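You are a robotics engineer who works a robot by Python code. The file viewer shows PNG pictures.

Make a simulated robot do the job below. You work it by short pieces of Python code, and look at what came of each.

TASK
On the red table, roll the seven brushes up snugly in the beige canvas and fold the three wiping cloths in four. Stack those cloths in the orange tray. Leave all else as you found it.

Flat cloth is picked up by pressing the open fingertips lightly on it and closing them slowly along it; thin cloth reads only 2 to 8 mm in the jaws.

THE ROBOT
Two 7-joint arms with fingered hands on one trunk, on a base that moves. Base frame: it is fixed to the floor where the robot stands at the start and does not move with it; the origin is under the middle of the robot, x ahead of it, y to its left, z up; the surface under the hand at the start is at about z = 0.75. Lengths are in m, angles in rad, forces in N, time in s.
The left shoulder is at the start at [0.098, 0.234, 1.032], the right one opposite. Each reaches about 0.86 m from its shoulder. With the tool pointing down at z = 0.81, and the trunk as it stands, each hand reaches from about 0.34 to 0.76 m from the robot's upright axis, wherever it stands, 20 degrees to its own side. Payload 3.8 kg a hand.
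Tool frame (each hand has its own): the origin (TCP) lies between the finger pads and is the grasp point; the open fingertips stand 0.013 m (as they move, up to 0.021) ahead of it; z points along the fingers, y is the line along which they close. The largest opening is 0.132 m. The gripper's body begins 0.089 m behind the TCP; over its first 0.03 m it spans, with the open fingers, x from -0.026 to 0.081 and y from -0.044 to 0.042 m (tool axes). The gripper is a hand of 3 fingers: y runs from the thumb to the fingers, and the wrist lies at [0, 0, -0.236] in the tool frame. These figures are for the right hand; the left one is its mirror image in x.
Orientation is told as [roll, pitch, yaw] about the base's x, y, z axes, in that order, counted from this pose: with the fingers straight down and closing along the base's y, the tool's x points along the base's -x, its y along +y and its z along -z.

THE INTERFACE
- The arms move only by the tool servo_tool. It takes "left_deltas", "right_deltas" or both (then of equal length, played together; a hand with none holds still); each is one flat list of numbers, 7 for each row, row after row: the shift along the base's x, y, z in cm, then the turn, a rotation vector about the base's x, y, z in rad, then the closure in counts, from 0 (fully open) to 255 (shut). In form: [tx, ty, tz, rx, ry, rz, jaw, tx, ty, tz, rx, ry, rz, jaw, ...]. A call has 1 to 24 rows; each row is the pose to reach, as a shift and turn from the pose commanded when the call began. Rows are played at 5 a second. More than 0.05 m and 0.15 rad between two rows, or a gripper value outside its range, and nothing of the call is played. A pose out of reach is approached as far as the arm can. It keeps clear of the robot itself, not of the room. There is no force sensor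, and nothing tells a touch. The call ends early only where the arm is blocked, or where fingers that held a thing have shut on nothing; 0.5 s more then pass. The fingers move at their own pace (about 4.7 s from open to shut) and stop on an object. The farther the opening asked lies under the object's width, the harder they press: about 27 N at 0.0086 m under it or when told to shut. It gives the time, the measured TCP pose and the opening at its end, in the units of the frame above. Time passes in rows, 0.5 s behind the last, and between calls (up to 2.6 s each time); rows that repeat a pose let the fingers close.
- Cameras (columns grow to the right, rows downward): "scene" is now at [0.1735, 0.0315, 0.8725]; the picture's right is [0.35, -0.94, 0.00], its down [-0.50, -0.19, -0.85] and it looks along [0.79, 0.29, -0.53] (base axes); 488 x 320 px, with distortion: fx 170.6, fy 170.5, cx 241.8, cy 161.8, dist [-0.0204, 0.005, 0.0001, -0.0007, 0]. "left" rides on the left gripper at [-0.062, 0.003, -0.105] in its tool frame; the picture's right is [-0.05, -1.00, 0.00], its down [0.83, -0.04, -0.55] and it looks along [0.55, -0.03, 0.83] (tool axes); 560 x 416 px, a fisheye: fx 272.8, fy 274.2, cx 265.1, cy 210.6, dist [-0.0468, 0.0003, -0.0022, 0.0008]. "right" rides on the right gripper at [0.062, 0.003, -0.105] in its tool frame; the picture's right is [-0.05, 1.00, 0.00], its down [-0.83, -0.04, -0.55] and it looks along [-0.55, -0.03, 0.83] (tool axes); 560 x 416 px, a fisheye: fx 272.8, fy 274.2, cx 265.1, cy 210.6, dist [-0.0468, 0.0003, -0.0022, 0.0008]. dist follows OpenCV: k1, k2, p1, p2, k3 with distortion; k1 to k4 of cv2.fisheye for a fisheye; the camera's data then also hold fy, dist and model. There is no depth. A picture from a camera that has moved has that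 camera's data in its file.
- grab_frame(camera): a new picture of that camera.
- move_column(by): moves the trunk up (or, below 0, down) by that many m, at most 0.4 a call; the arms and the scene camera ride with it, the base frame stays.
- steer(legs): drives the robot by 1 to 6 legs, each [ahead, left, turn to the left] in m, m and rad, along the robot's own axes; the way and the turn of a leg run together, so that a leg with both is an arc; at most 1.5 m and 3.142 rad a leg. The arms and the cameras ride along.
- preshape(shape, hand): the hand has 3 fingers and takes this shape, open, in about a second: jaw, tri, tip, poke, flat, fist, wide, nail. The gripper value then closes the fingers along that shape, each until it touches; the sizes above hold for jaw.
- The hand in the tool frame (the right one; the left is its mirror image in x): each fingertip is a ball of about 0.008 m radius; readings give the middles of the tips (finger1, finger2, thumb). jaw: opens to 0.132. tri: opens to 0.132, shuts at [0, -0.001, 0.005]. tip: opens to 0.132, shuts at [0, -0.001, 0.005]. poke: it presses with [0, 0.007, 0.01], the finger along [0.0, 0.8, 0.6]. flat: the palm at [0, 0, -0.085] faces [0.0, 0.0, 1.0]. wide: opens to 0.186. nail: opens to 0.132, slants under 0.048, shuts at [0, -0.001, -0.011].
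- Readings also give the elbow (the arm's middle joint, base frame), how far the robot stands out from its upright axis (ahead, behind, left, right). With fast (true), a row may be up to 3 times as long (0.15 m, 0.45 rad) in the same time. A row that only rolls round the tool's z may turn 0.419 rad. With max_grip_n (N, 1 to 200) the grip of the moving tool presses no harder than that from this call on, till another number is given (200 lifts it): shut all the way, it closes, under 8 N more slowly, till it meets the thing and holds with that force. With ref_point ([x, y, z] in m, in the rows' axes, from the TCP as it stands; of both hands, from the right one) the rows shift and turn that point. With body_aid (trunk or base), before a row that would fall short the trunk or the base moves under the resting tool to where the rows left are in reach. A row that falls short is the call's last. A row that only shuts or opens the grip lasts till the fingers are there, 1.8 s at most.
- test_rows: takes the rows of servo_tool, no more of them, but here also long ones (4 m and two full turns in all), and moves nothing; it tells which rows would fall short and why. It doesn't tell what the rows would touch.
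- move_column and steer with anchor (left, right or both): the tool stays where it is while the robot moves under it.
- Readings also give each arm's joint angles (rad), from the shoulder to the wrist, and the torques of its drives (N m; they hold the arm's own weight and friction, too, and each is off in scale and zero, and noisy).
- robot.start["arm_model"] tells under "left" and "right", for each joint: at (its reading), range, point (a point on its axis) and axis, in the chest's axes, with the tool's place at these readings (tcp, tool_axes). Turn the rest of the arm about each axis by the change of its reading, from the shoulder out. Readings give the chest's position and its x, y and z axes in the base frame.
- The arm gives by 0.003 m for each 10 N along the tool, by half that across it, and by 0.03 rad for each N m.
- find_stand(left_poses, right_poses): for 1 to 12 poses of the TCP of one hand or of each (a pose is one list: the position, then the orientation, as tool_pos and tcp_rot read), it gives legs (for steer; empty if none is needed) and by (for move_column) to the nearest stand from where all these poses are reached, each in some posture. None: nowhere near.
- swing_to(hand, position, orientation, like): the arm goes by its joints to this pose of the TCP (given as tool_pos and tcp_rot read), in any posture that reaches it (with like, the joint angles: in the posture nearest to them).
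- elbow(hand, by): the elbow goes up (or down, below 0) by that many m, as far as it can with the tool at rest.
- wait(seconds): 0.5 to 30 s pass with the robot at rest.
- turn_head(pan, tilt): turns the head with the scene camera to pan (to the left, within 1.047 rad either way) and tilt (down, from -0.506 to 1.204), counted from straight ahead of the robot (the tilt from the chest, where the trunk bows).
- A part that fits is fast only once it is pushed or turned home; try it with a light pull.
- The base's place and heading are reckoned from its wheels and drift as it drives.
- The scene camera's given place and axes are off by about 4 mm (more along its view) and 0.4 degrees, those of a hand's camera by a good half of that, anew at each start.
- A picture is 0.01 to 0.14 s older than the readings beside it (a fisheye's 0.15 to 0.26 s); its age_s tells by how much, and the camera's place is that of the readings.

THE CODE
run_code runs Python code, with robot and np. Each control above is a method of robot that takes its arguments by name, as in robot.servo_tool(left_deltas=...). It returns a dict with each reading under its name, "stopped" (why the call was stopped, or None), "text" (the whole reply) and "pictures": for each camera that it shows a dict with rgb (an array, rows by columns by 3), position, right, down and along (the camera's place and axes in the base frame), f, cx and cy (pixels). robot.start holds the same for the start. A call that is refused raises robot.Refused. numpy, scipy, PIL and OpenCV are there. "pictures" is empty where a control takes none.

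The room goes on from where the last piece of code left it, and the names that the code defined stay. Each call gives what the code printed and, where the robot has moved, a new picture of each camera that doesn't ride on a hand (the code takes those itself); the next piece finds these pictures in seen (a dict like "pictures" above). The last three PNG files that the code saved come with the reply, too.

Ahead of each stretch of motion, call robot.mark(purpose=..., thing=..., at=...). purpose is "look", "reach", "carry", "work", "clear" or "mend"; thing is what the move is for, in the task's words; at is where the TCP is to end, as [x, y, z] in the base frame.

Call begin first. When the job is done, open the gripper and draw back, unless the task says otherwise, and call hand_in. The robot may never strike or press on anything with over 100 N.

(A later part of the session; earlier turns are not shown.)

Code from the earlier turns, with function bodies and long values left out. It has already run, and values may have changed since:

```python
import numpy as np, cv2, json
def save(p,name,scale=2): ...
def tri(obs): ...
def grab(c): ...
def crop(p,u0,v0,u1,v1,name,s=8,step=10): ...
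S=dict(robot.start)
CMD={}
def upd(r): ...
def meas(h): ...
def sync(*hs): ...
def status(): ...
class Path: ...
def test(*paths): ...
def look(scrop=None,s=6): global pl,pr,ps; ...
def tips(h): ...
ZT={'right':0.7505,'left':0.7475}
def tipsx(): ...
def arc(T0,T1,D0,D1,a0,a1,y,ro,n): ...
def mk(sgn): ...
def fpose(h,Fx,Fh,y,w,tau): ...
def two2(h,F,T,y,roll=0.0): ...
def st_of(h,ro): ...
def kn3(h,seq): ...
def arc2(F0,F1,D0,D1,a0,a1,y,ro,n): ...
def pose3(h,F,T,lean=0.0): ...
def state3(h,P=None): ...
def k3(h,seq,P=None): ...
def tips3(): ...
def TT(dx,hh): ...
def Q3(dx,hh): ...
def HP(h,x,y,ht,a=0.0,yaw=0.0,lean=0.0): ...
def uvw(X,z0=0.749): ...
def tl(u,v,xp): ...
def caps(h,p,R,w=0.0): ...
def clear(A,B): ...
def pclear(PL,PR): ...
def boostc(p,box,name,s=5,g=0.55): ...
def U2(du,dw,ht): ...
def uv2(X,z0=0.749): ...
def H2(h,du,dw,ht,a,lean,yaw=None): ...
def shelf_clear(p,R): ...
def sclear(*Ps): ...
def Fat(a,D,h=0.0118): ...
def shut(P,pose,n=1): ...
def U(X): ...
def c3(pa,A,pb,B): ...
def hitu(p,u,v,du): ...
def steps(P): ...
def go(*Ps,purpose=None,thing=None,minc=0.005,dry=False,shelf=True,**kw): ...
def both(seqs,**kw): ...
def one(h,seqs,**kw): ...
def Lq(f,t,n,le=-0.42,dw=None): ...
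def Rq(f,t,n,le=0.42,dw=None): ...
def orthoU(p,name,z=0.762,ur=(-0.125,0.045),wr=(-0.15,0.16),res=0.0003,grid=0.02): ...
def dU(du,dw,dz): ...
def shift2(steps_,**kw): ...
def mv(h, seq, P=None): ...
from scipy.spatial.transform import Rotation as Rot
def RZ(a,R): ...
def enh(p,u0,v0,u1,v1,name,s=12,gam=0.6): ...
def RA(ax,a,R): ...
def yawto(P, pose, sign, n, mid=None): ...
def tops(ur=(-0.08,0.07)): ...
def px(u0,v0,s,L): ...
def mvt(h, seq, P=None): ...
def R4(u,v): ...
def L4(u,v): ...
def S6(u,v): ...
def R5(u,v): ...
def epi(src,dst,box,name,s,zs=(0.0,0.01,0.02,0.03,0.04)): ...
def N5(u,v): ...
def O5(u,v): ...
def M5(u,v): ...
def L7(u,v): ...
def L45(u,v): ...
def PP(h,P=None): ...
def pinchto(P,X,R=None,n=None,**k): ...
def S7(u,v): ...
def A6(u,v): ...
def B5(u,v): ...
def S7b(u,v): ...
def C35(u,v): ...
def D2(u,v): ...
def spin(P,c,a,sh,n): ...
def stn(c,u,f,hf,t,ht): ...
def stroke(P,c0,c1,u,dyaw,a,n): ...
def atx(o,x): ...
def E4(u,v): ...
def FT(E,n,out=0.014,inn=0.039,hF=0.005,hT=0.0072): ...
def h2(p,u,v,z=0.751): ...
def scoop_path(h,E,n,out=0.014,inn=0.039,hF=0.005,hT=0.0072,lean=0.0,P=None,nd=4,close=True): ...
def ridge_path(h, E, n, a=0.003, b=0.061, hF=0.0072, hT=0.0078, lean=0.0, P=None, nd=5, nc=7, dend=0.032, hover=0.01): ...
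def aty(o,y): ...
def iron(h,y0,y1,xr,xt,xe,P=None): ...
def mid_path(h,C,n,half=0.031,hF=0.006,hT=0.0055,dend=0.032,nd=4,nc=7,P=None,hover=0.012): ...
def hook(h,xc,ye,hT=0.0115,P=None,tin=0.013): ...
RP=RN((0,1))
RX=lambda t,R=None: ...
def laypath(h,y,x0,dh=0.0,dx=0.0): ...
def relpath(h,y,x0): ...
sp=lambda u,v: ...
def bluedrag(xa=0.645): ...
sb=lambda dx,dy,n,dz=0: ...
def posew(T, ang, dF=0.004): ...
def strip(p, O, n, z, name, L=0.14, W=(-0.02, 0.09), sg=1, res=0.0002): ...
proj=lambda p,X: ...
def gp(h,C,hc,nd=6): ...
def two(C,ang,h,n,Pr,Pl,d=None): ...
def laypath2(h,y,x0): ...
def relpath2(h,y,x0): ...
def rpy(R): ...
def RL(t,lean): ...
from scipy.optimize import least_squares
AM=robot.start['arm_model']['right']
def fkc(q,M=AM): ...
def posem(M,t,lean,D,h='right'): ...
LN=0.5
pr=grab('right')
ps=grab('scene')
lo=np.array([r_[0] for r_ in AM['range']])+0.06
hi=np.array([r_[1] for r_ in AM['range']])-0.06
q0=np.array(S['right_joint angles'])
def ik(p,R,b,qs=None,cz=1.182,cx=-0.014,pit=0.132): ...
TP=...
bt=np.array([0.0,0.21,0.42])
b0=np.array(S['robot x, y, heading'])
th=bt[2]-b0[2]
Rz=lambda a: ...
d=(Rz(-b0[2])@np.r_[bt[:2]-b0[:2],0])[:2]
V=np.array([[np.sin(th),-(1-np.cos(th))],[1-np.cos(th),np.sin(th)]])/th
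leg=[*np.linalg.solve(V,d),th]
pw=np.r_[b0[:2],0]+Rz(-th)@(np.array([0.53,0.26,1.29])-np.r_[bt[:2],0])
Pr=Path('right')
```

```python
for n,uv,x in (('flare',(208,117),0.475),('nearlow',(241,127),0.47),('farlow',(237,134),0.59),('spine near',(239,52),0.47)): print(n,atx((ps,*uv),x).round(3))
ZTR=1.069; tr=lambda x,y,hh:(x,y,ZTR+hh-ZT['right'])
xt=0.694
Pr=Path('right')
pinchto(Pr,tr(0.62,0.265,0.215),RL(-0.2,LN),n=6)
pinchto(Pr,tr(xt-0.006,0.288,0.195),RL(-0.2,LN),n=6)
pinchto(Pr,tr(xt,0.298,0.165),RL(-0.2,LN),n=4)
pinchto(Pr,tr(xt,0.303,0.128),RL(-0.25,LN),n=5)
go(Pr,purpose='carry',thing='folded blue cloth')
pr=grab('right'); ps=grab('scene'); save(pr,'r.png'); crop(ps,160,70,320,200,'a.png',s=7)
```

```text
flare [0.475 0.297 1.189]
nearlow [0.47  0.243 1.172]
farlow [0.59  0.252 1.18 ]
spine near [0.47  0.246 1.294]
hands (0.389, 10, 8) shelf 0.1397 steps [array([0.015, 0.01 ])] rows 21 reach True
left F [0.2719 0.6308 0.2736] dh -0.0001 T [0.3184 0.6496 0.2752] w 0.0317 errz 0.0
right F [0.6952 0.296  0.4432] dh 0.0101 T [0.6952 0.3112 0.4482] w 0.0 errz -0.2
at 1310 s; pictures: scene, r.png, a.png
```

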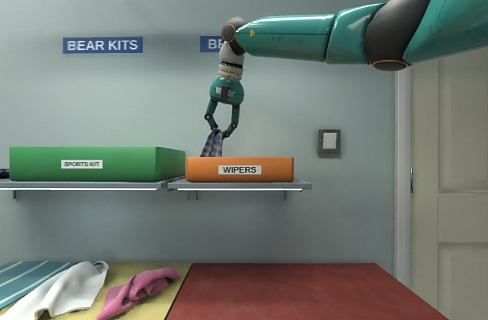

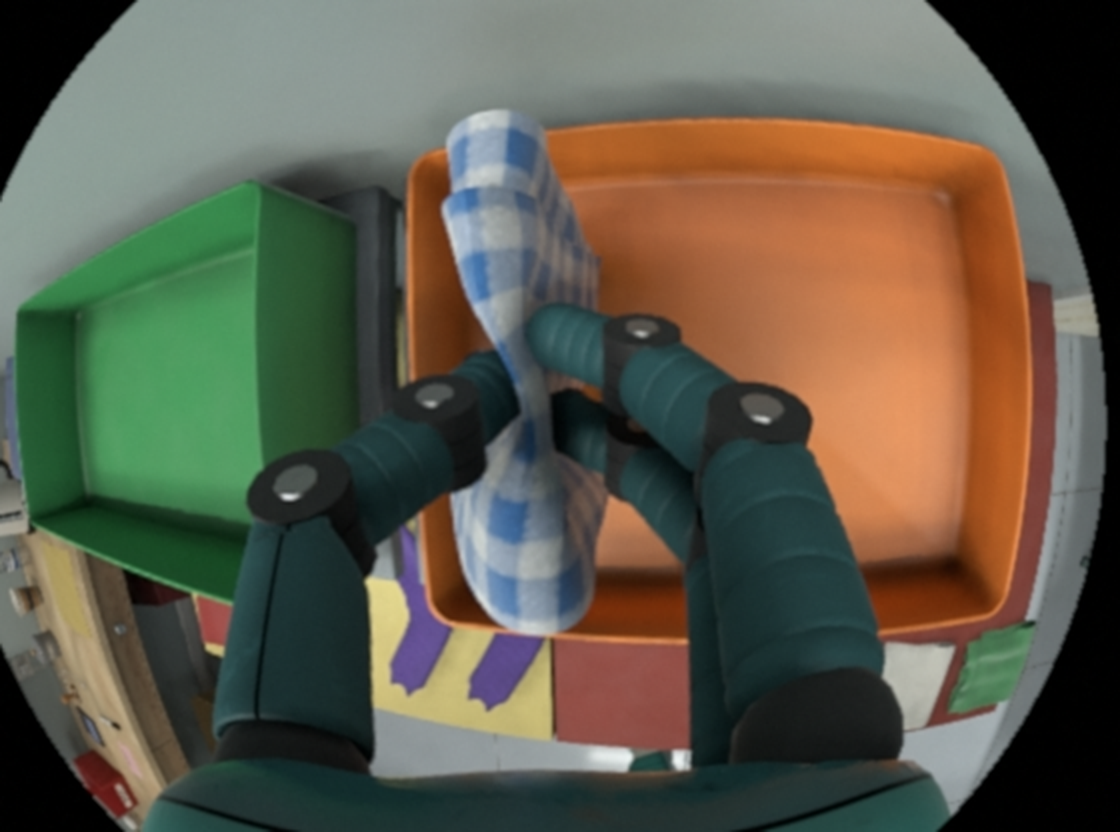

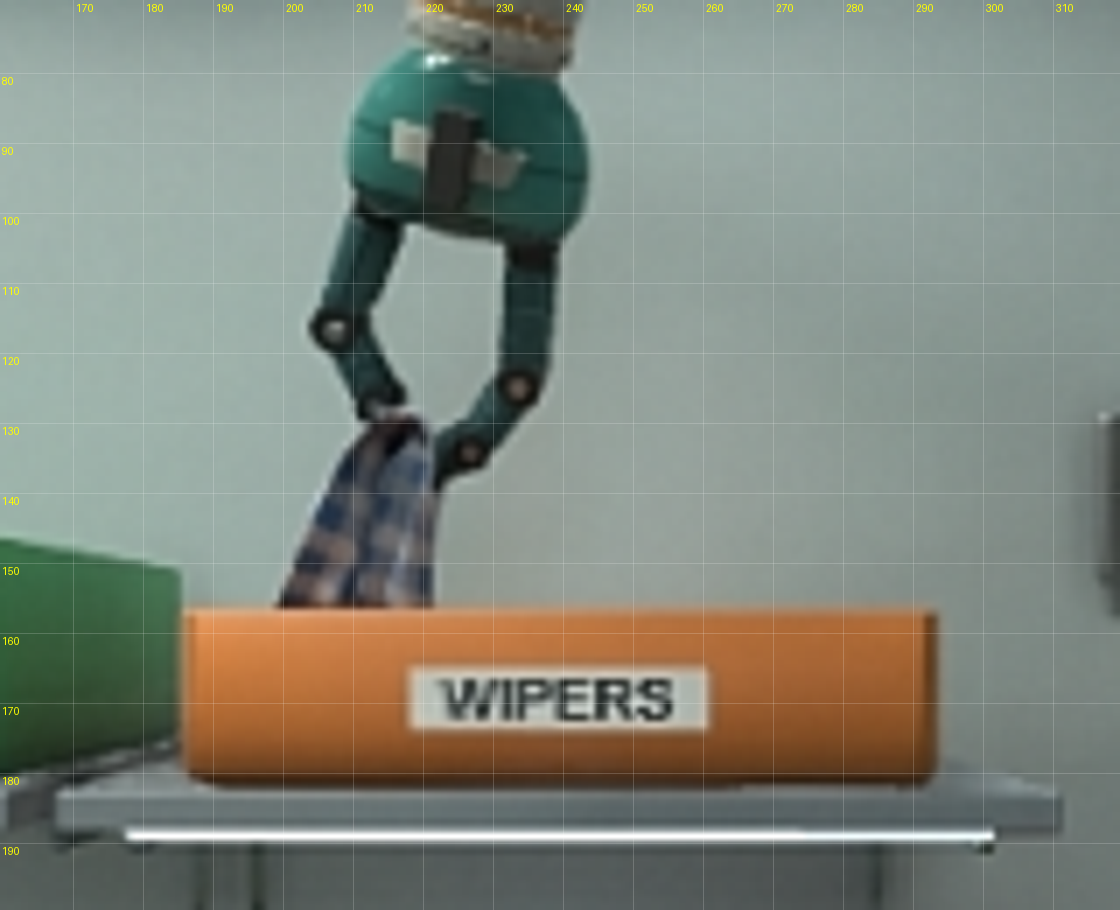

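```python
Pr=Path('right')
pinchto(Pr,tr(xt,0.314,0.124),RL(-0.36,LN),n=3)
pinchto(Pr,tr(xt,0.303,0.108),RL(-0.45,LN),n=3)
pinchto(Pr,tr(xt,0.272,0.082),RL(-0.55,LN),n=5)
pinchto(Pr,tr(xt,0.242,0.050),RL(-0.6,LN),n=5)
go(Pr,purpose='carry',thing='folded blue cloth')
pr=grab('right'); ps=grab('scene'); save(pr,'r.png'); crop(ps,160,70,320,200,'a.png',s=7)
```

```text
hands (0.4171, 10, 12) shelf 0.0434 steps [array([0.009, 0.037])] rows 16 reach True
left F [0.2718 0.6308 0.2736] dh -0.0001 T [0.3183 0.6496 0.2752] w 0.0317 errz 0.0
right F [0.6941 0.2371 0.3635] dh 0.0089 T [0.6941 0.2497 0.3734] w 0.0 errz 0.3
at 1314 s; pictures: scene, r.png, a.png
```

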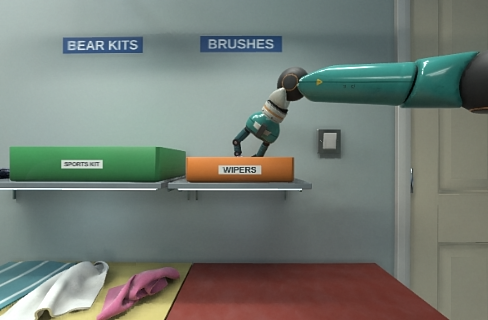

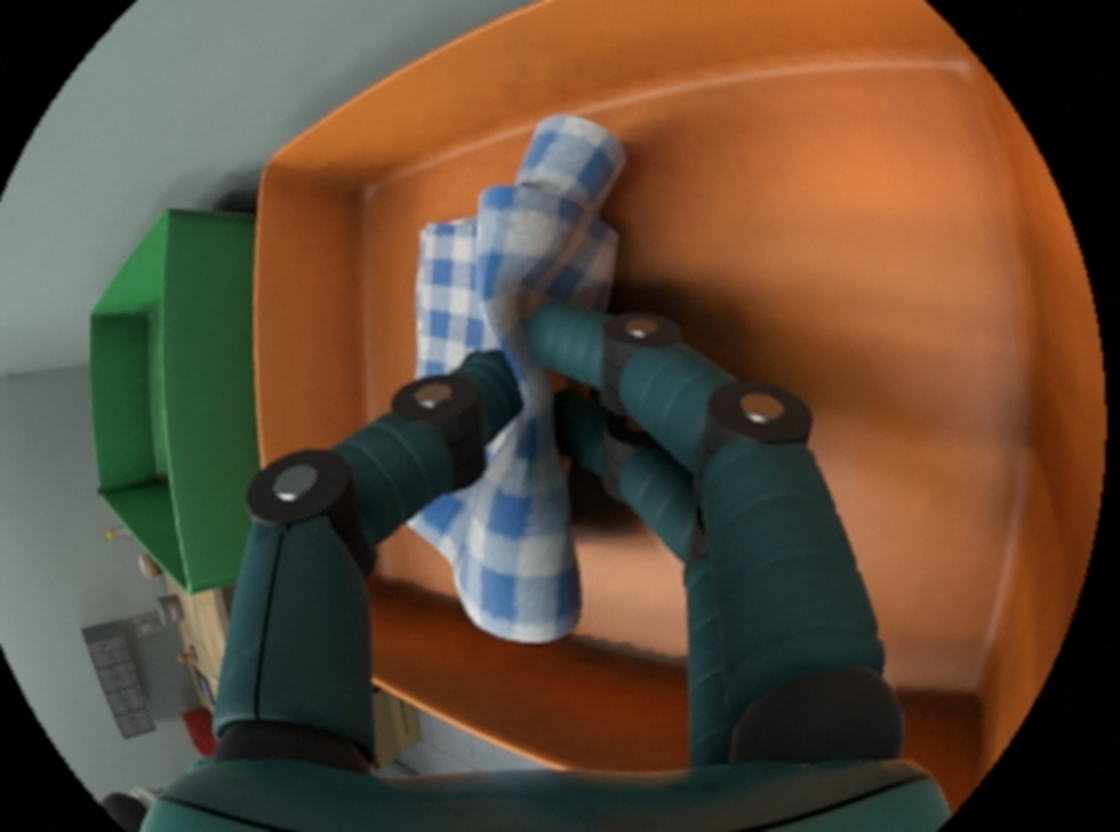

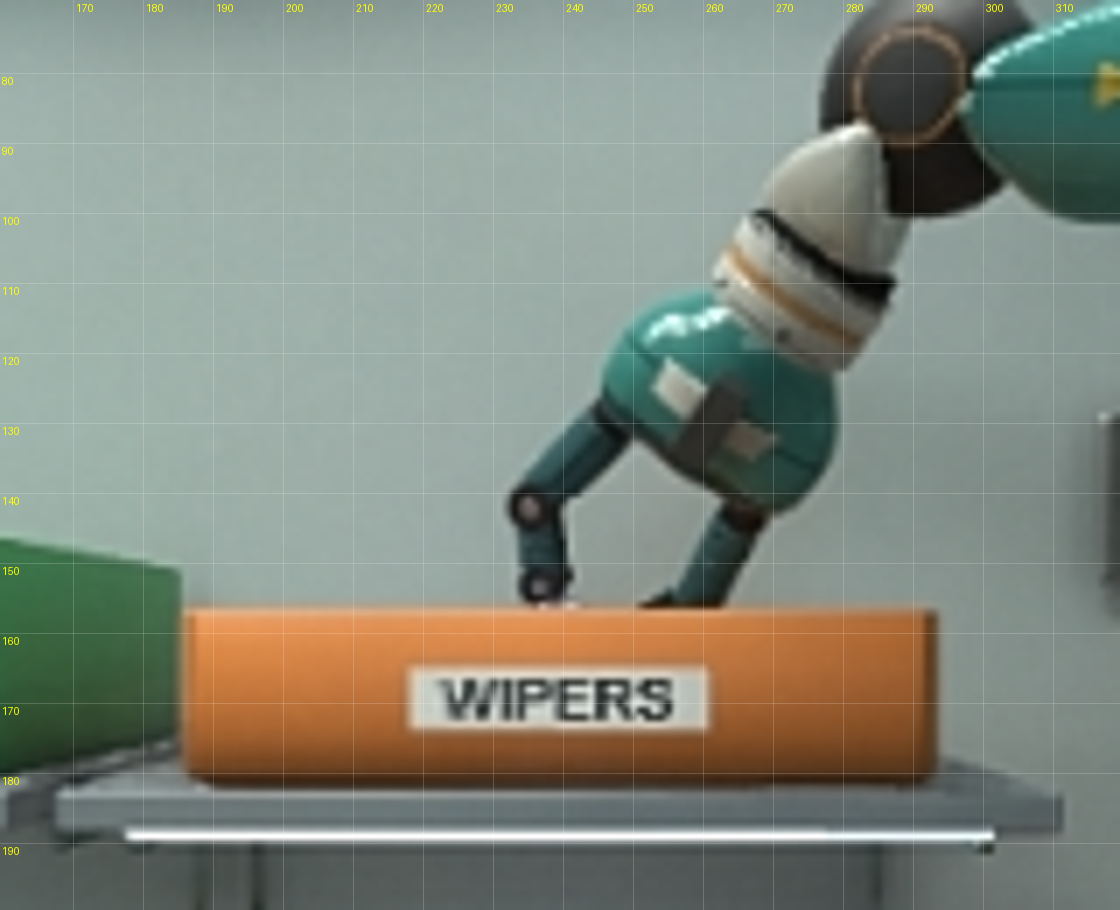

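```python
print('free edge',h2(pr,423,229,1.074).round(3),h2(pr,418,330,1.074).round(3))
def tpose(M,t,D,lean=None): return posem(tr(*M),t,LN if lean is None else lean,D)
yf=0.212
Pr=Path('right')
pinchto(Pr,tr(xt,0.224,0.034),RL(-0.6,LN),n=3)
pinchto(Pr,tr(xt,yf,0.025),RL(-0.6,LN),n=3)
if go(Pr,purpose='carry',thing='folded blue cloth'):
    Pr=Path('right')
    Pr.to(*tpose((xt,yf-0.001,0.030),-0.6,0.040),n=4)
    Pr.to(*tpose((xt,yf-0.024,0.036),-0.45,0.046),n=4)
    Pr.to(*tpose((xt,yf-0.028,0.065),-0.25,0.050),n=3)
    Pr.to(*tpose((xt-0.01,0.215,0.13),-0.1,0.06),n=5)
    go(Pr,purpose='clear',thing='folded blue cloth')
pr=grab('right'); ps=grab('scene'); save(pr,'r.png')
```

```text
free edge [0.757 0.323 1.074] [0.716 0.328 1.074]
hands (0.4764, 12, 12) shelf 0.0184 steps [array([0.008, 0.   ])] rows 6 reach True
left F [0.2718 0.6306 0.2736] dh -0.0001 T [0.3183 0.6494 0.2752] w 0.0317 errz 0.0
right F [0.6948 0.2065 0.3385] dh 0.0089 T [0.6948 0.2191 0.3484] w 0.0 errz 0.3
hands (0.4696, 10, 10) shelf 0.0197 steps [array([0.015, 0.067])] rows 16 reach True
left F [0.2718 0.6308 0.2735] dh -0.0001 T [0.3183 0.6496 0.2751] w 0.0317 errz -0.1
right F [0.684  0.1861 0.445 ] dh 0.0116 T [0.6831 0.2446 0.452 ] w 0.0416 errz -0.2
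at 1319 s; pictures: scene, r.png
```

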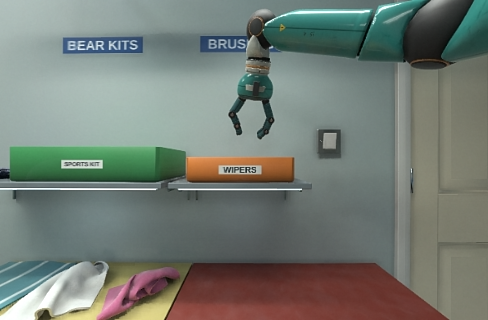

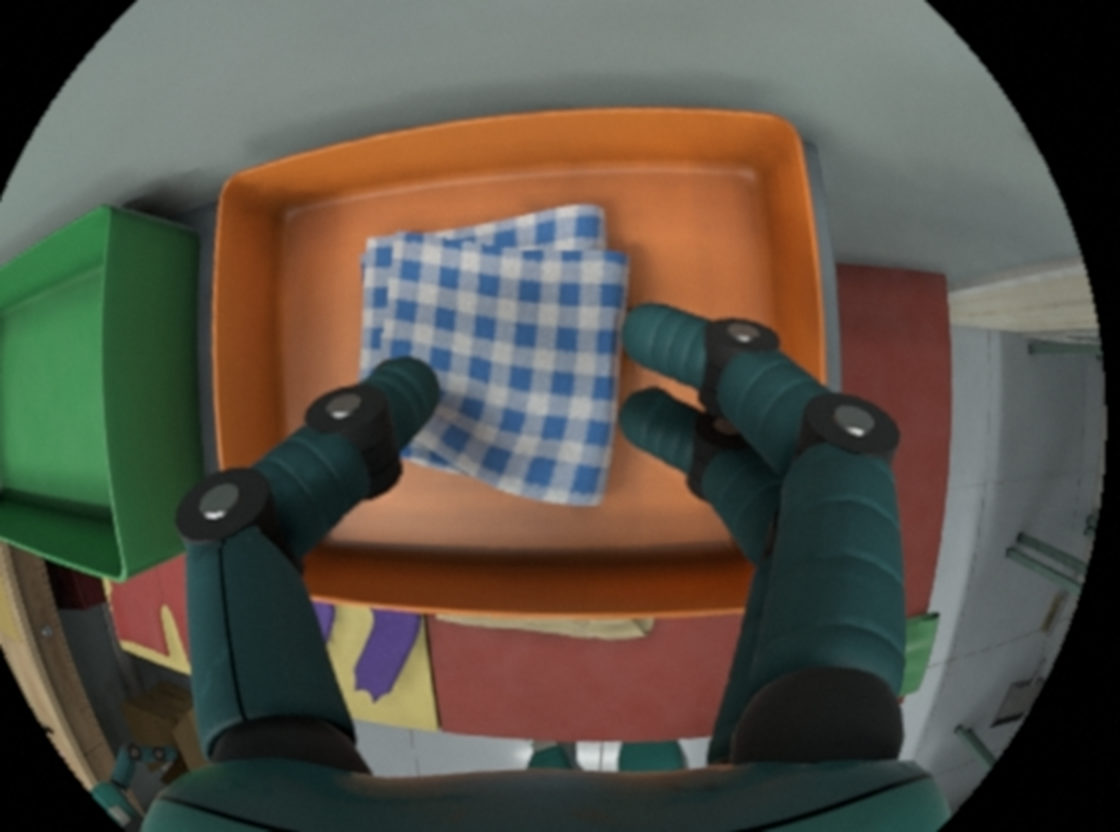

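```python
for n,(u,v,z) in dict(FL=(367,239,1.074),FR=(602,208,1.085),FR2=(629,256,1.078),NR=(600,503,1.08),L=(361,360,1.074),N=(420,462,1.08)).items(): print(n,h2(pr,u,v,z).round(3))
Pr=Path('right')
Pr.to(*tpose((0.60,0.19,0.135),-0.1,0.06),n=5)
go(Pr,purpose='reach',thing='folded green cloth')
p1=grab('right'); save(p1,'l.png')
Pr=Path('right')
Pr.to(*posem((0.49,0.06,0.40),-0.1,0.4,0.06),n=6)
Pr.to(*posem((0.38,-0.13,0.24),-0.15,0.25,0.062),n=9)
Pr.to(*posem((0.315,-0.25,0.085),-0.25,0.1,0.066),n=8)
go(Pr,purpose='reach',thing='folded green cloth'); status()
pr=grab('right'); ps=grab('scene'); save(pr,'r.png')
```

```text
FL [0.759 0.31  1.074]
FR [0.76  0.192 1.085]
FR2 [0.738 0.181 1.078]
NR [0.626 0.199 1.08 ]
L [0.697 0.314 1.074]
N [0.647 0.284 1.08 ]
hands (0.4406, 12, 8) shelf 0.1465 steps [array([0.018, 0.   ])] rows 5 reach True
left F [0.2718 0.6308 0.2735] dh -0.0001 T [0.3183 0.6496 0.2751] w 0.0317 errz -0.1
right F [0.6006 0.1608 0.45  ] dh 0.0117 T [0.5998 0.2193 0.4569] w 0.0416 errz -0.3
hands (0.4465, 12, 8) shelf 0.1633 steps [array([0.03 , 0.023])] rows 23 reach True
left F [0.2721 0.6308 0.2736] dh -0.0001 T [0.3186 0.6495 0.2752] w 0.0317 errz 0.0
right F [ 0.315  -0.2814  0.0764] dh 0.0037 T [ 0.315  -0.2178  0.0932] w 0.0481 errz -0.1
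left pos [0.2949 0.6404 1.0269] err [0.1 0.2 0. ] z [-0.02 -0.01 -1.  ] y [-0.92 -0.4   0.02] w 0.0317 q [ 1.54  1.33 -1.22  1.81 -1.38  1.6   0.83] elb [0.0161, 0.736, 1.253]
right pos [ 0.3145 -0.2512  0.8399] err [-0.   0.5 -0.1] z [ 0.1   0.25 -0.96] y [ 0.   -0.97 -0.25] w 0.0481 q [ 1.19  2.35 -2.2   2.08 -0.89  0.45 -1.9 ] elb [0.132, -0.3041, 1.3219]
t 1325.9 base [0.0017, 0.2003, 0.414] chest [-0.0111, 0.1943, 1.1824] stopped None
at 1326 s; pictures: scene, l.png, r.png
```

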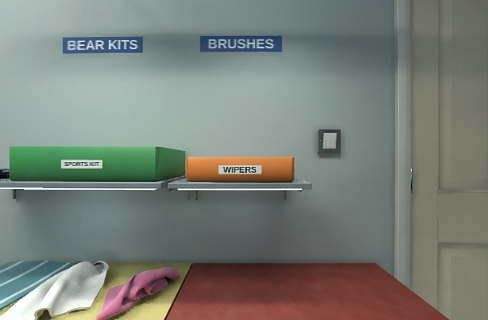

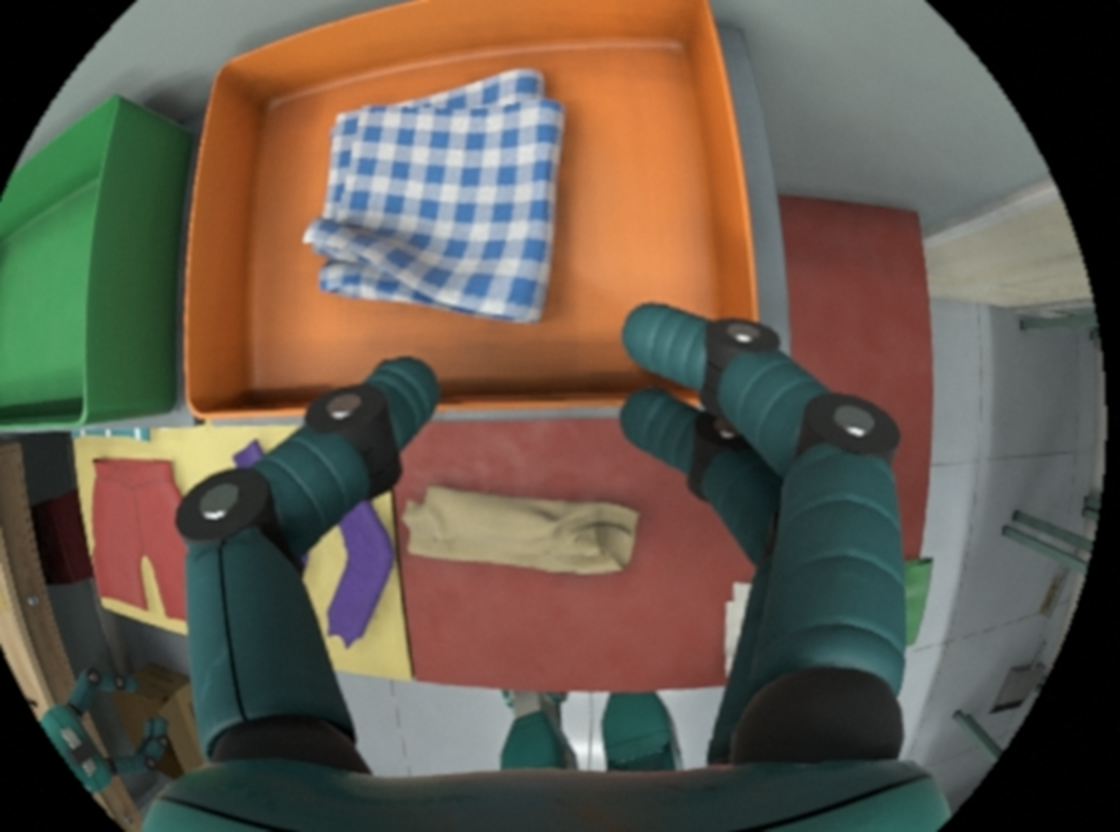

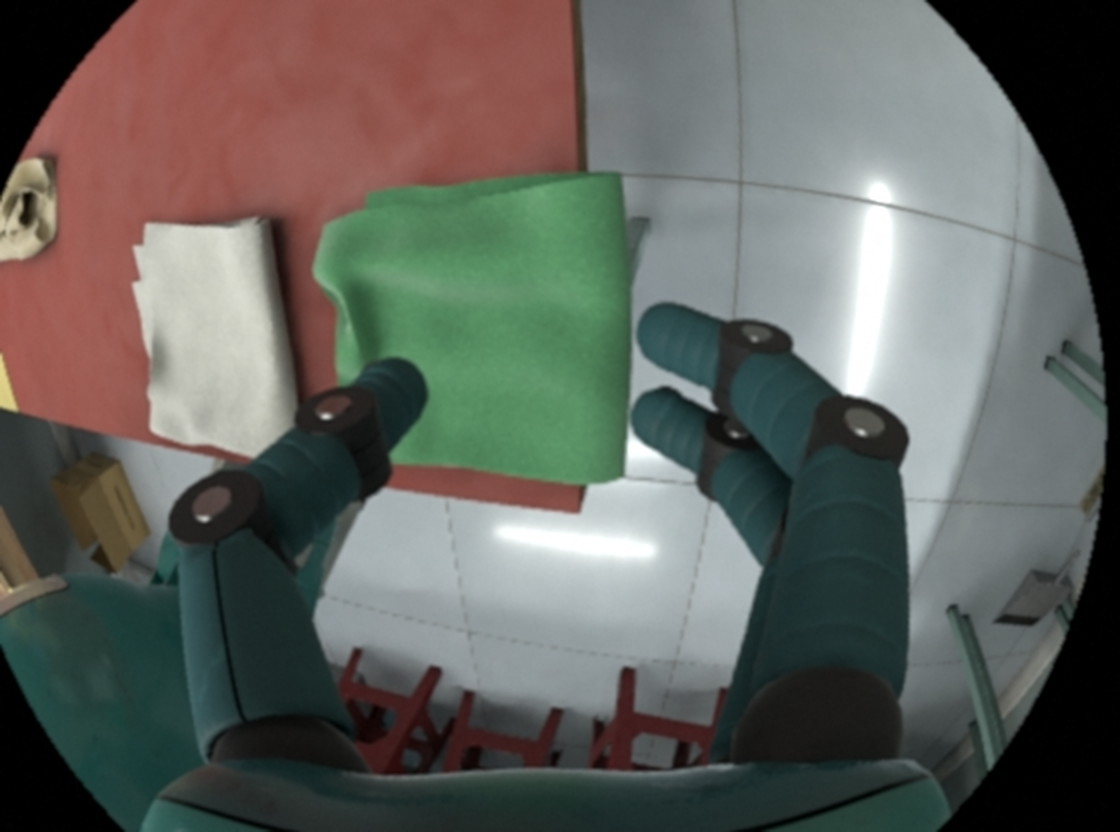

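```python
for n,(u,v,z) in dict(edge1=(572,10,0.751),edge2=(580,165,0.751),corner=(580,512,0.751),front=(400,488,0.751),spF=(621,174,0.757),spM=(631,330,0.757),spN=(625,472,0.757),far=(500,180,0.76),near=(520,478,0.76),free=(315,268,0.76),freeB=(366,195,0.753)).items(): print(n,h2(pr,u,v,z).round(4))
print(pr['position'])
for n,(u,v,z) in dict(wFR=(270,219,0.76),wNR=(298,420,0.76),wFL=(146,224,0.756),wNL=(150,430,0.756)).items(): print(n,h2(pr,u,v,z).round(4))
```

```text
edge1 [ 0.4239 -0.25    0.751 ]
edge2 [ 0.3628 -0.2498  0.751 ]
corner [ 0.2133 -0.2472  0.751 ]
front [ 0.2145 -0.1555  0.751 ]
spF [ 0.3597 -0.2649  0.757 ]
spM [ 0.3026 -0.268   0.757 ]
spN [ 0.2412 -0.2675  0.757 ]
far [ 0.3585 -0.2226  0.76  ]
near [ 0.2352 -0.2225  0.76  ]
free [ 0.3295 -0.137   0.76  ]
freeB [ 0.3575 -0.163   0.753 ]
[ 0.366  -0.2824  0.9474]
wFR [ 0.3543 -0.1148  0.76  ]
wNR [ 0.2541 -0.1078  0.76  ]
wFL [ 0.3683 -0.0092  0.756 ]
wNL [0.2315 0.0486 0.756 ]
at 1326 s; pictures: none, as the robot has not moved
```

```python
xs=0.298; ye=-0.250
Pr=k3('right',[((xs,ye-0.043,0.004),(xs,ye+0.026,0.024),0,6),((xs,ye-0.036,-0.014),(xs,ye+0.026,0.0098),0,4)])
if go(Pr,purpose='reach',thing='folded green cloth, fold',max_grip_n=10):
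    Pr=k3('right',[((xs,ye-0.038,-0.018),(xs,ye+0.012,0.0098),0,4)])
    go(Pr,purpose='reach',thing='folded green cloth, fold')
pr=grab('right'); save(pr,'r.png'); status()
```

```text
hands (0.8213, 0, 7) shelf 0.4271 steps [array([0.012, 0.022])] rows 10 reach True
left F [0.2717 0.6308 0.2736] dh -0.0001 T [0.3182 0.6495 0.2752] w 0.0317 errz 0.0
right F [ 0.2977 -0.2855 -0.0125] dh -0.0019 T [ 0.2979 -0.2242  0.0107] w 0.0482 errz 1.5
hands (0.8504, 1, 8) shelf 0.4656 steps [array([0.002, 0.038])] rows 4 reach True
left F [0.2718 0.6308 0.2731] dh -0.0001 T [0.3183 0.6495 0.2747] w 0.0317 errz -0.5
right F [ 0.2972 -0.2859 -0.0147] dh 0.0003 T [ 0.2977 -0.2373  0.0108] w 0.0407 errz 1.0
left pos [0.2946 0.6404 1.0264] err [-0.2  0.2 -0.5] z [-0.02 -0.01 -1.  ] y [-0.92 -0.4   0.02] w 0.0317 q [ 1.54  1.33 -1.22  1.81 -1.38  1.6   0.83] elb [0.0159, 0.736, 1.2518]
right pos [ 0.2978 -0.2649  0.7514] err [-0.2  0.7  1. ] z [-0.    0.47 -0.88] y [ 0.   -0.88 -0.47] w 0.0407 q [ 0.84  1.85 -2.27  1.66  0.35  0.67 -3.  ] elb [0.2599, -0.296, 1.246]
t 1329.6 base [0.0017, 0.2003, 0.414] chest [-0.0112, 0.1944, 1.1822] stopped None
at 1330 s; pictures: scene, r.png
```

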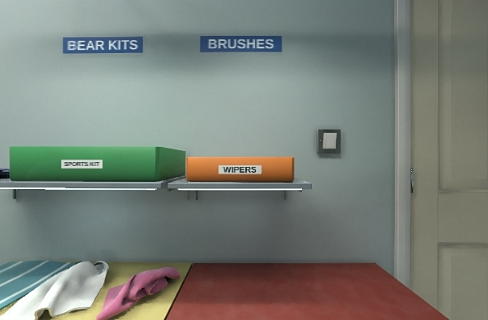

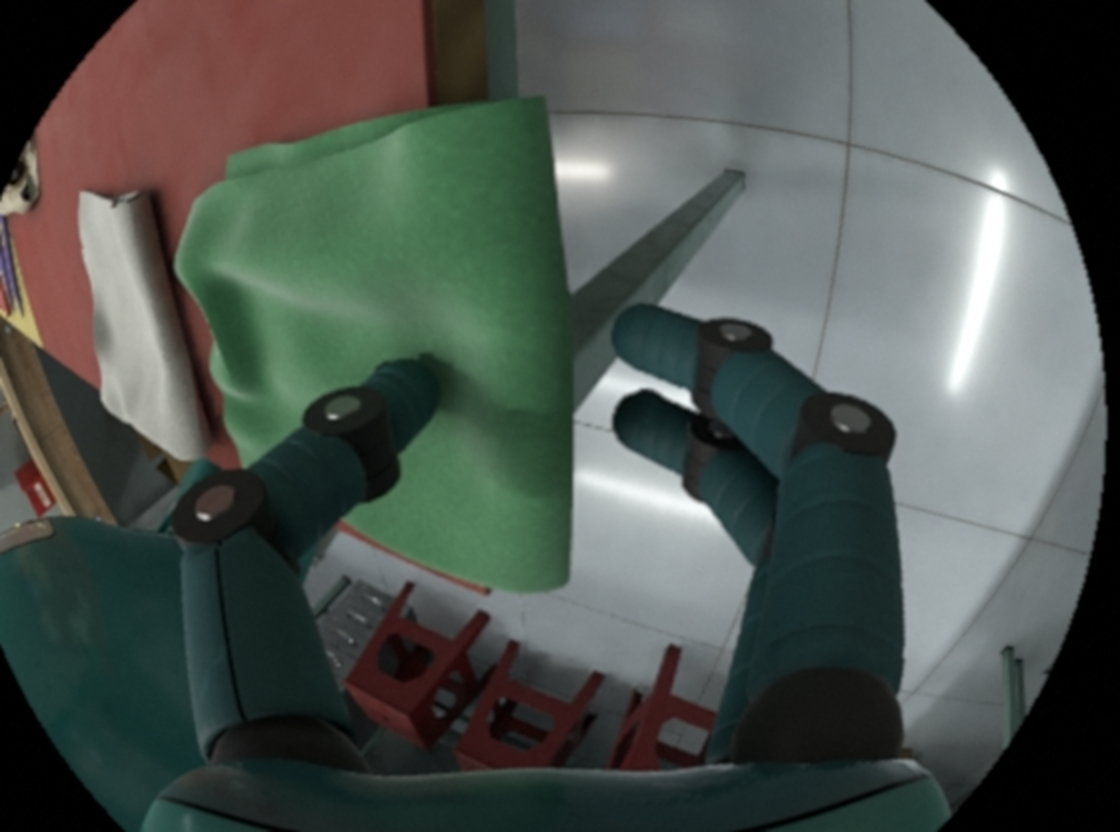

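```python
print('spine',h2(pr,545,98,0.752).round(4),h2(pr,573,350,0.752).round(4),h2(pr,570,575,0.752).round(4))
def pickpath(xp,ye,tl=-1.15):
    P=Path('right')
    P.to(*posem((xp,ye-0.012,-0.003),-0.89,0.2,0.060),n=4)
    P.to(*posem((xp,ye-0.0057,-0.001),tl-0.02,LN,0.050),n=4)
    P.to(*posem((xp,ye-0.008,0.010),tl,LN,0.036),n=4)
    return P
Pr=pickpath(xs,ye)
pinchto(Pr,(xs,ye-0.002,0.035),RL(-0.9,LN),n=2);pinchto(Pr,(xs+0.005,ye+0.022,0.08),RL(-0.68,LN),n=2);pinchto(Pr,(xs+0.02,ye+0.057,0.125),RL(-0.42,LN),n=2);pinchto(Pr,(0.38,-0.12,0.24),RL(-0.25,LN),n=2);pinchto(Pr,(0.50,0.2,0.54),RL(-0.2,LN),n=4)
r=test(Pr)
q=np.array(S['right_joint angles']); bb=S['robot x, y, heading']; lo[6]=-3.0
for row in Pr.rows[1::2]:
    e,q,pts=ik(row[0],row[1],bb,qs=q); print(round(e,4),q.round(2),pts[3].round(2))
```

```text
spine [ 0.3613 -0.2723  0.752 ] [ 0.3105 -0.2763  0.752 ] [ 0.2401 -0.2751  0.752 ]
right hand would fall short: row 20, 21, 22, 23, 24 (row 20: joint 1, 4 at its end (1 is at the shoulder); short by 0.056 m and 0.07 rad; another posture of the arm reaches the last pose; with body_aid the robot looks for a place from which the rows are in reach)
right fingertips at the last pose, as now bent (base frame): [[0.51, 0.173, 1.291], [0.489, 0.175, 1.28], [0.5, 0.228, 1.297]]
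0.0004 [-0.46  1.73 -0.92  1.48  0.35  0.9  -3.  ] [ 0.22 -0.32  1.21]
0.0 [-0.51  1.55 -0.82  1.27  0.34  1.16 -3.  ] [ 0.18 -0.33  1.16]
0.0 [-0.58  1.4  -0.7   1.18  0.38  1.27 -3.  ] [ 0.15 -0.34  1.13]
0.0 [-0.58  1.26 -0.67  1.09  0.44  1.39 -3.  ] [ 0.12 -0.33  1.1 ]
0.0 [-0.61  1.28 -0.63  1.12  0.43  1.37 -3.  ] [ 0.12 -0.34  1.11]
0.0 [-0.65  1.29 -0.59  1.15  0.43  1.35 -3.  ] [ 0.12 -0.34  1.12]
0.0001 [-1.08  1.29 -0.05  1.52  0.24  0.95 -3.  ] [ 0.07 -0.35  1.19]
0.0001 [-1.09  0.7   0.65  1.92 -1.03  0.9  -2.04] [-0.08 -0.29  1.12]
0.0 [-1.09  0.62  0.81  2.3  -1.57  0.93 -1.52] [-0.09 -0.28  1.11]
0.0227 [-1.09  1.08  1.16  2.45 -1.57  1.08 -0.92] [ 0.03 -0.34  1.19]
0.0 [-0.83  1.85  1.49  2.39 -1.44  1.39 -0.13] [ 0.24 -0.29  1.29]
0.0046 [-0.7   2.51  1.57  1.68 -1.3   1.55 -0.17] [ 0.32 -0.12  1.39]
at 1330 s; pictures: scene
```

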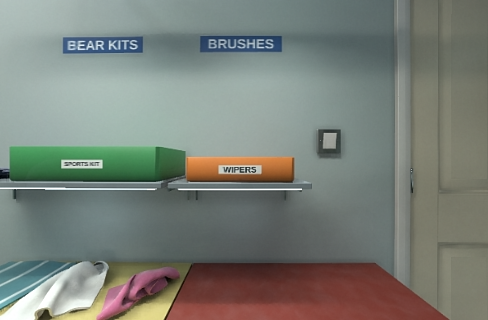

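```python
def manifold(p,R,b,q,n=14,step=0.18):
    out=[]
    Rb=Rz(b[2]); Rc=Rb@Rot.from_euler('y',0.132).as_matrix(); c=np.array([b[0],b[1],0])+Rb@[-0.014,0,1.182]
    pc=Rc.T@(np.array(p)-c); Rt=Rc.T@R
    def f(q):
        a,Rr,_=fkc(q); return np.r_[a-pc,0.2*Rot.from_matrix(Rr@Rt.T).as_rotvec()]
    def Jm(q): 
        f0=f(q); return np.stack([(f(q+1e-5*e)-f0)/1e-5 for e in np.eye(7)],1)
    def proj_(q):
        for _ in range(8): q=q-np.linalg.pinv(Jm(q))@f(q)
        return q
    q=proj_(np.array(q,float))
    for sg in (1,-1):
        qq=q.copy(); v0=None; L=[]
        for i in range(n):
            v=np.linalg.svd(Jm(qq))[2][-1]
            if v0 is None: v=v*sg*np.sign(v[0]+1e-9)
            elif v@v0<0: v=-v
            v0=v; qq=proj_(qq+step*v); L.append((qq.copy(),c+Rc@fkc(qq)[2][3]))
        out=(L[::-1]+[(q,c+Rc@fkc(q)[2][3])]) if sg==1 else out+L
    return out
rg=np.array(AM['range'])
def show(M):
    for q,e in M: print(q.round(2),e.round(2),'margin',round(float(min((q-rg[:,0]).min(),(rg[:,1]-q).min())),2))
print('now'); show(manifold(*meas('right')[:2],bb,S['right_joint angles'],n=10,step=0.4))
pp=posem((xs,ye-0.008,0.010),-1.05,LN,0.036)
print('pinch'); show(manifold(pp[0],pp[1],bb,[-0.6,1.3,-0.6,1.15,0.43,1.35,-3.0],n=12,step=0.4))
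```

```text
now
[ 0.76  0.48 -4.1   1.66  2.25  2.14 -3.38] [ 0.34 -0.08  0.95] margin -1.53
[ 0.9   0.6  -3.94  1.65  2.03  1.97 -3.5 ] [ 0.37 -0.09  1.  ] margin -1.37
[ 1.03  0.76 -3.79  1.65  1.82  1.76 -3.58] [ 0.4  -0.11  1.05] margin -1.22
[ 1.16  0.94 -3.64  1.64  1.63  1.54 -3.61] [ 0.41 -0.13  1.1 ] margin -1.07
[ 1.27  1.13 -3.49  1.63  1.43  1.31 -3.6 ] [ 0.4  -0.17  1.15] margin -0.93
[ 1.35  1.32 -3.36  1.63  1.22  1.1  -3.55] [ 0.38 -0.21  1.19] margin -0.79
[ 1.4   1.51 -3.21  1.62  0.99  0.92 -3.44] [ 0.35 -0.24  1.22] margin -0.65
[ 1.4   1.66 -3.05  1.62  0.74  0.79 -3.3 ] [ 0.31 -0.26  1.24] margin -0.48
[ 1.3   1.77 -2.83  1.63  0.54  0.72 -3.16] [ 0.29 -0.28  1.24] margin -0.27
[ 1.09  1.83 -2.56  1.64  0.42  0.69 -3.07] [ 0.27 -0.29  1.25] margin -0.06
[ 0.83  1.86 -2.27  1.66  0.35  0.67 -3.01] [ 0.26 -0.3   1.25] margin -0.01
[ 0.57  1.87 -1.98  1.67  0.32  0.67 -2.98] [ 0.25 -0.3   1.25] margin 0.03
[ 0.29  1.87 -1.69  1.67  0.3   0.66 -2.95] [ 0.25 -0.3   1.25] margin 0.05
[ 0.02  1.87 -1.4   1.67  0.28  0.66 -2.92] [ 0.25 -0.3   1.25] margin 0.08
[-0.25  1.87 -1.11  1.66  0.25  0.65 -2.89] [ 0.24 -0.31  1.25] margin 0.11
[-0.52  1.85 -0.82  1.65  0.21  0.65 -2.85] [ 0.23 -0.31  1.24] margin 0.15
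[-0.77  1.82 -0.53  1.64  0.13  0.64 -2.79] [ 0.22 -0.31  1.24] margin 0.22
[-0.95  1.76 -0.28  1.63 -0.02  0.64 -2.67] [ 0.21 -0.32  1.24] margin 0.2
[-1.04  1.66 -0.1   1.62 -0.25  0.65 -2.49] [ 0.18 -0.33  1.23] margin 0.12
[-1.05  1.54  0.04  1.62 -0.53  0.7  -2.29] [ 0.15 -0.34  1.22] margin 0.11
[-1.01  1.39  0.16  1.62 -0.8   0.8  -2.11] [ 0.11 -0.35  1.19] margin 0.14
pinch
[ 0.48  0.65 -3.7   1.27  2.67  2.48 -3.11] [ 0.27 -0.17  0.94] margin -1.14
[ 0.53  0.76 -3.55  1.27  2.38  2.41 -3.28] [ 0.29 -0.18  0.96] margin -0.98
[ 0.58  0.89 -3.38  1.26  2.1   2.29 -3.41] [ 0.3  -0.2   0.99] margin -0.81
[ 0.6   1.03 -3.17  1.26  1.85  2.14 -3.48] [ 0.31 -0.22  1.03] margin -0.61
[ 0.59  1.18 -2.94  1.26  1.62  1.98 -3.51] [ 0.3  -0.25  1.06] margin -0.51
[ 0.51  1.32 -2.68  1.27  1.42  1.83 -3.51] [ 0.29 -0.27  1.09] margin -0.5
[ 0.38  1.42 -2.39  1.27  1.26  1.7  -3.48] [ 0.27 -0.29  1.11] margin -0.47
[ 0.21  1.49 -2.08  1.28  1.13  1.6  -3.44] [ 0.25 -0.31  1.12] margin -0.43
[ 0.01  1.52 -1.77  1.29  1.02  1.51 -3.39] [ 0.22 -0.32  1.13] margin -0.39
[-0.2   1.52 -1.46  1.29  0.92  1.44 -3.34] [ 0.2  -0.33  1.14] margin -0.34
[-0.4   1.5  -1.15  1.28  0.8   1.37 -3.28] [ 0.18 -0.33  1.14] margin -0.28
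[-0.58  1.45 -0.85  1.28  0.66  1.3  -3.2 ] [ 0.15 -0.34  1.14] margin -0.2
[-0.72  1.36 -0.57  1.27  0.48  1.23 -3.09] [ 0.12 -0.34  1.14] margin -0.09
[-0.81  1.25 -0.31  1.26  0.26  1.18 -2.96] [ 0.09 -0.34  1.13] margin 0.04
[-0.85  1.12 -0.09  1.26  0.01  1.17 -2.8 ] [ 0.06 -0.34  1.12] margin 0.2
[-0.85  0.97  0.12  1.26 -0.25  1.18 -2.64] [ 0.03 -0.33  1.09] margin 0.31
[-0.81  0.83  0.31  1.26 -0.51  1.24 -2.48] [ 0.   -0.31  1.06] margin 0.34
[-0.75  0.69  0.51  1.27 -0.76  1.34 -2.34] [-0.01 -0.29  1.03] margin 0.41
[-0.65  0.55  0.71  1.27 -1.01  1.48 -2.23] [-0.02 -0.26  0.99] margin 0.5
[-0.54  0.44  0.93  1.28 -1.23  1.64 -2.15] [-0.01 -0.23  0.96] margin 0.37
[-0.4   0.35  1.16  1.28 -1.45  1.82 -2.1 ] [ 0.01 -0.2   0.93] margin 0.19
[-0.25  0.3   1.39  1.29 -1.67  2.   -2.1 ] [ 0.05 -0.18  0.9 ] margin 0.01
[-0.1   0.29  1.61  1.29 -1.9   2.17 -2.14] [ 0.09 -0.16  0.89] margin -0.16
[ 0.04  0.31  1.82  1.29 -2.15  2.31 -2.23] [ 0.13 -0.15  0.88] margin -0.3
[ 0.16  0.36  2.01  1.28 -2.42  2.42 -2.37] [ 0.16 -0.14  0.89] margin -0.41
at 1330 s; pictures: none, as the robot has not moved
```

```python
def cand(way,tl=-1.05):
    P=Path('right')
    P.to(*posem((xs,ye-0.012,-0.003),-0.89,0.2,0.060),n=1)
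    P.to(*posem((xs,ye-0.0057,-0.001),tl-0.02,LN,0.050),n=1)
    P.to(*posem((xs,ye-0.008,0.010),tl,LN,0.036),n=1)
    pinchto(P,(xs,ye-0.002,0.035),RL(-0.9,LN),n=1);pinchto(P,(xs+0.005,ye+0.022,0.08),RL(-0.68,LN),n=1)
    for X,t in way: pinchto(P,X,RL(t,LN),n=1)
    pinchto(P,tr(0.62,0.26,0.215),RL(-0.2,LN),n=1); pinchto(P,tr(xt,0.30,0.17),RL(-0.2,LN),n=1); pinchto(P,tr(xt,0.31,0.13),RL(-0.36,LN),n=1); pinchto(P,tr(xt,0.21,0.035),RL(-0.6,LN),n=1)
    return P
W={'A':[((0.32,-0.20,0.13),-0.45),((0.42,-0.21,0.16),-0.3),((0.55,-0.20,0.20),-0.25),((0.60,-0.12,0.35),-0.2),((0.60,0.0,0.50),-0.2)],
   'B':[((0.32,-0.20,0.13),-0.45),((0.45,-0.22,0.17),-0.4),((0.62,-0.22,0.25),-0.3),((0.64,-0.12,0.42),-0.2),((0.62,0.0,0.52),-0.2)],
   'C':[((0.32,-0.20,0.13),-0.45),((0.42,-0.15,0.16),-0.2),((0.52,-0.08,0.18),-0.1),((0.54,-0.05,0.35),-0.1),((0.56,0.05,0.52),-0.2)]}
for k,w in W.items():
    print(k); P=cand(w); r=test(P)
```

```text
A
every row is in reach
right fingertips at the last pose, as now bent (base frame): [[0.704, 0.185, 1.094], [0.683, 0.191, 1.085], [0.694, 0.233, 1.121]]
B
every row is in reach
right fingertips at the last pose, as now bent (base frame): [[0.704, 0.185, 1.094], [0.683, 0.191, 1.085], [0.694, 0.233, 1.121]]
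C
every row is in reach
right fingertips at the last pose, as now bent (base frame): [[0.704, 0.185, 1.094], [0.683, 0.191, 1.085], [0.694, 0.233, 1.121]]
at 1330 s; pictures: scene
```

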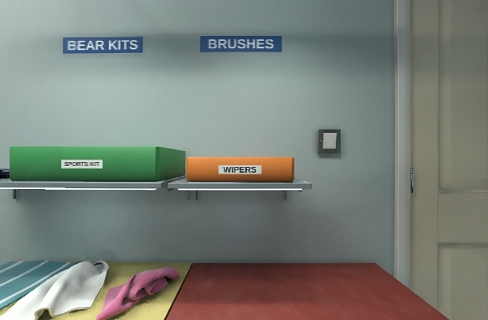

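```python
Pr=Path('right'); tl=-1.05
Pr.to(*posem((xs,ye-0.014,-0.002),-0.62,0.03,0.060),n=3)
Pr.to(*posem((xs,ye-0.012,-0.002),-0.89,0.2,0.060),n=6)
Pr.to(*posem((xs,ye-0.0045,0.000),tl-0.02,LN,0.050),n=5)
go(Pr,purpose='reach',thing='folded green cloth, fold',max_grip_n=10)
pr=grab('right'); save(pr,'r.png'); status(); print((tips('right')-[0,0,ZT['right']]).round(4))
```

```text
hands (0.8665, 1, 8) shelf 0.49 steps [array([0.002, 0.07 ])] rows 14 reach True
left F [0.2718 0.6308 0.2733] dh -0.0001 T [0.3183 0.6497 0.2749] w 0.0317 errz -0.3
right F [ 0.2981 -0.266  -0.0218] dh 0.005 T [ 0.2973 -0.2439  0.0226] w 0.0315 errz 0.1
left pos [0.2946 0.6405 1.0266] err [-0.2  0.3 -0.3] z [-0.02 -0.01 -1.  ] y [-0.92 -0.4   0.02] w 0.0317 q [ 1.54  1.32 -1.22  1.81 -1.38  1.6   0.82] elb [0.015, 0.7358, 1.2529]
right pos [ 0.2954 -0.2584  0.7522] err [-0.3 -0.   0.1] z [ 0.48  0.77 -0.42] y [-0.   -0.48 -0.88] w 0.0315 q [-0.71  1.28 -0.48  1.22  0.36  1.22 -3.01] elb [0.105, -0.3421, 1.123]
t 1332.9 base [0.0016, 0.2003, 0.414] chest [-0.0128, 0.1938, 1.1829] stopped None
[[ 0.3084 -0.2714 -0.0193]
 [ 0.2878 -0.2606 -0.0243]
 [ 0.2973 -0.2439  0.0226]]
at 1333 s; pictures: scene, r.png
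```

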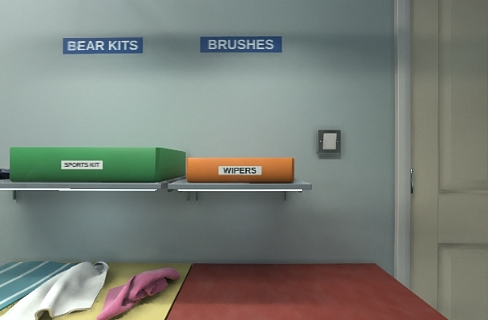

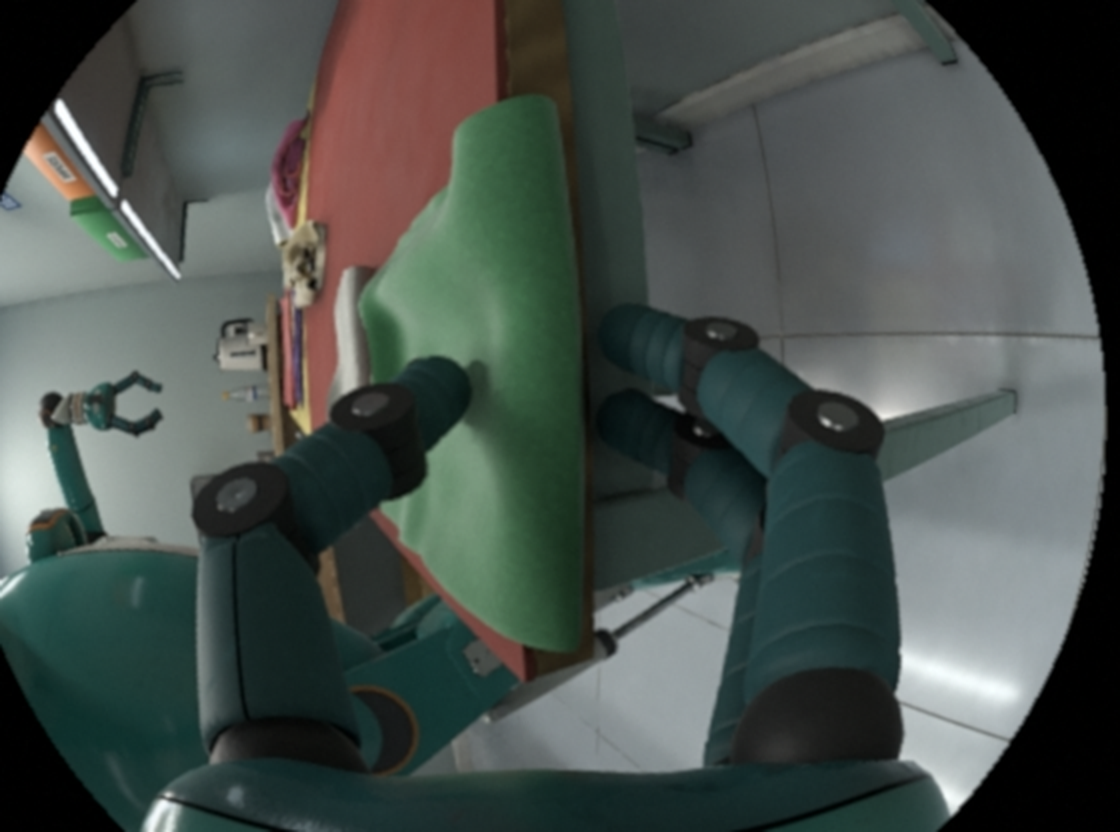

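```python
Pr=Path('right')
Pr.to(*posem((xs,ye-0.0060,0.014),tl,LN,0.036),n=5); Pr.hold(3,255)
go(Pr,purpose='reach',thing='folded green cloth, fold',max_grip_n=10)
Pr=pinchto(Path('right'),(xs,ye-0.001,0.038),RL(-0.9,LN),n=4)
go(Pr,purpose='carry',thing='folded green cloth')
pr=grab('right'); save(pr,'r.png'); status()
```

```text
hands (0.8772, 1, 7) shelf 0.5659 steps [array([0.003, 0.004])] rows 8 reach True
left F [0.2719 0.6306 0.2738] dh -0.0001 T [0.3184 0.6495 0.2753] w 0.0317 errz 0.1
right F [ 0.2988 -0.2583  0.0062] dh 0.0045 T [ 0.2977 -0.2505  0.0224] w 0.0 errz -0.1
hands (0.8707, 1, 7) shelf 0.541 steps [array([0.006, 0.038])] rows 4 reach True
left F [0.2717 0.6308 0.2734] dh -0.0001 T [0.3182 0.6496 0.275 ] w 0.0317 errz -0.2
right F [ 0.2985 -0.2546  0.0311] dh 0.0065 T [ 0.2974 -0.2446  0.0447] w 0.0 errz 0.1
left pos [0.2945 0.6404 1.0267] err [-0.3  0.2 -0.2] z [-0.02 -0.01 -1.  ] y [-0.92 -0.4   0.02] w 0.0317 q [ 1.54  1.33 -1.22  1.81 -1.38  1.6   0.82] elb [0.0161, 0.736, 1.2531]
right pos [ 0.2953 -0.2539  0.7907] err [-0.5  0.5  0.1] z [ 0.48  0.69 -0.54] y [-0.   -0.62 -0.78] w 0.0 q [-1.09  1.31 -0.06  1.53  0.26  0.94 -3.01] elb [0.074, -0.3479, 1.19]
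t 1337.5 base [0.0017, 0.2003, 0.414] chest [-0.0118, 0.1941, 1.1828] stopped None
at 1338 s; pictures: scene, r.png
```

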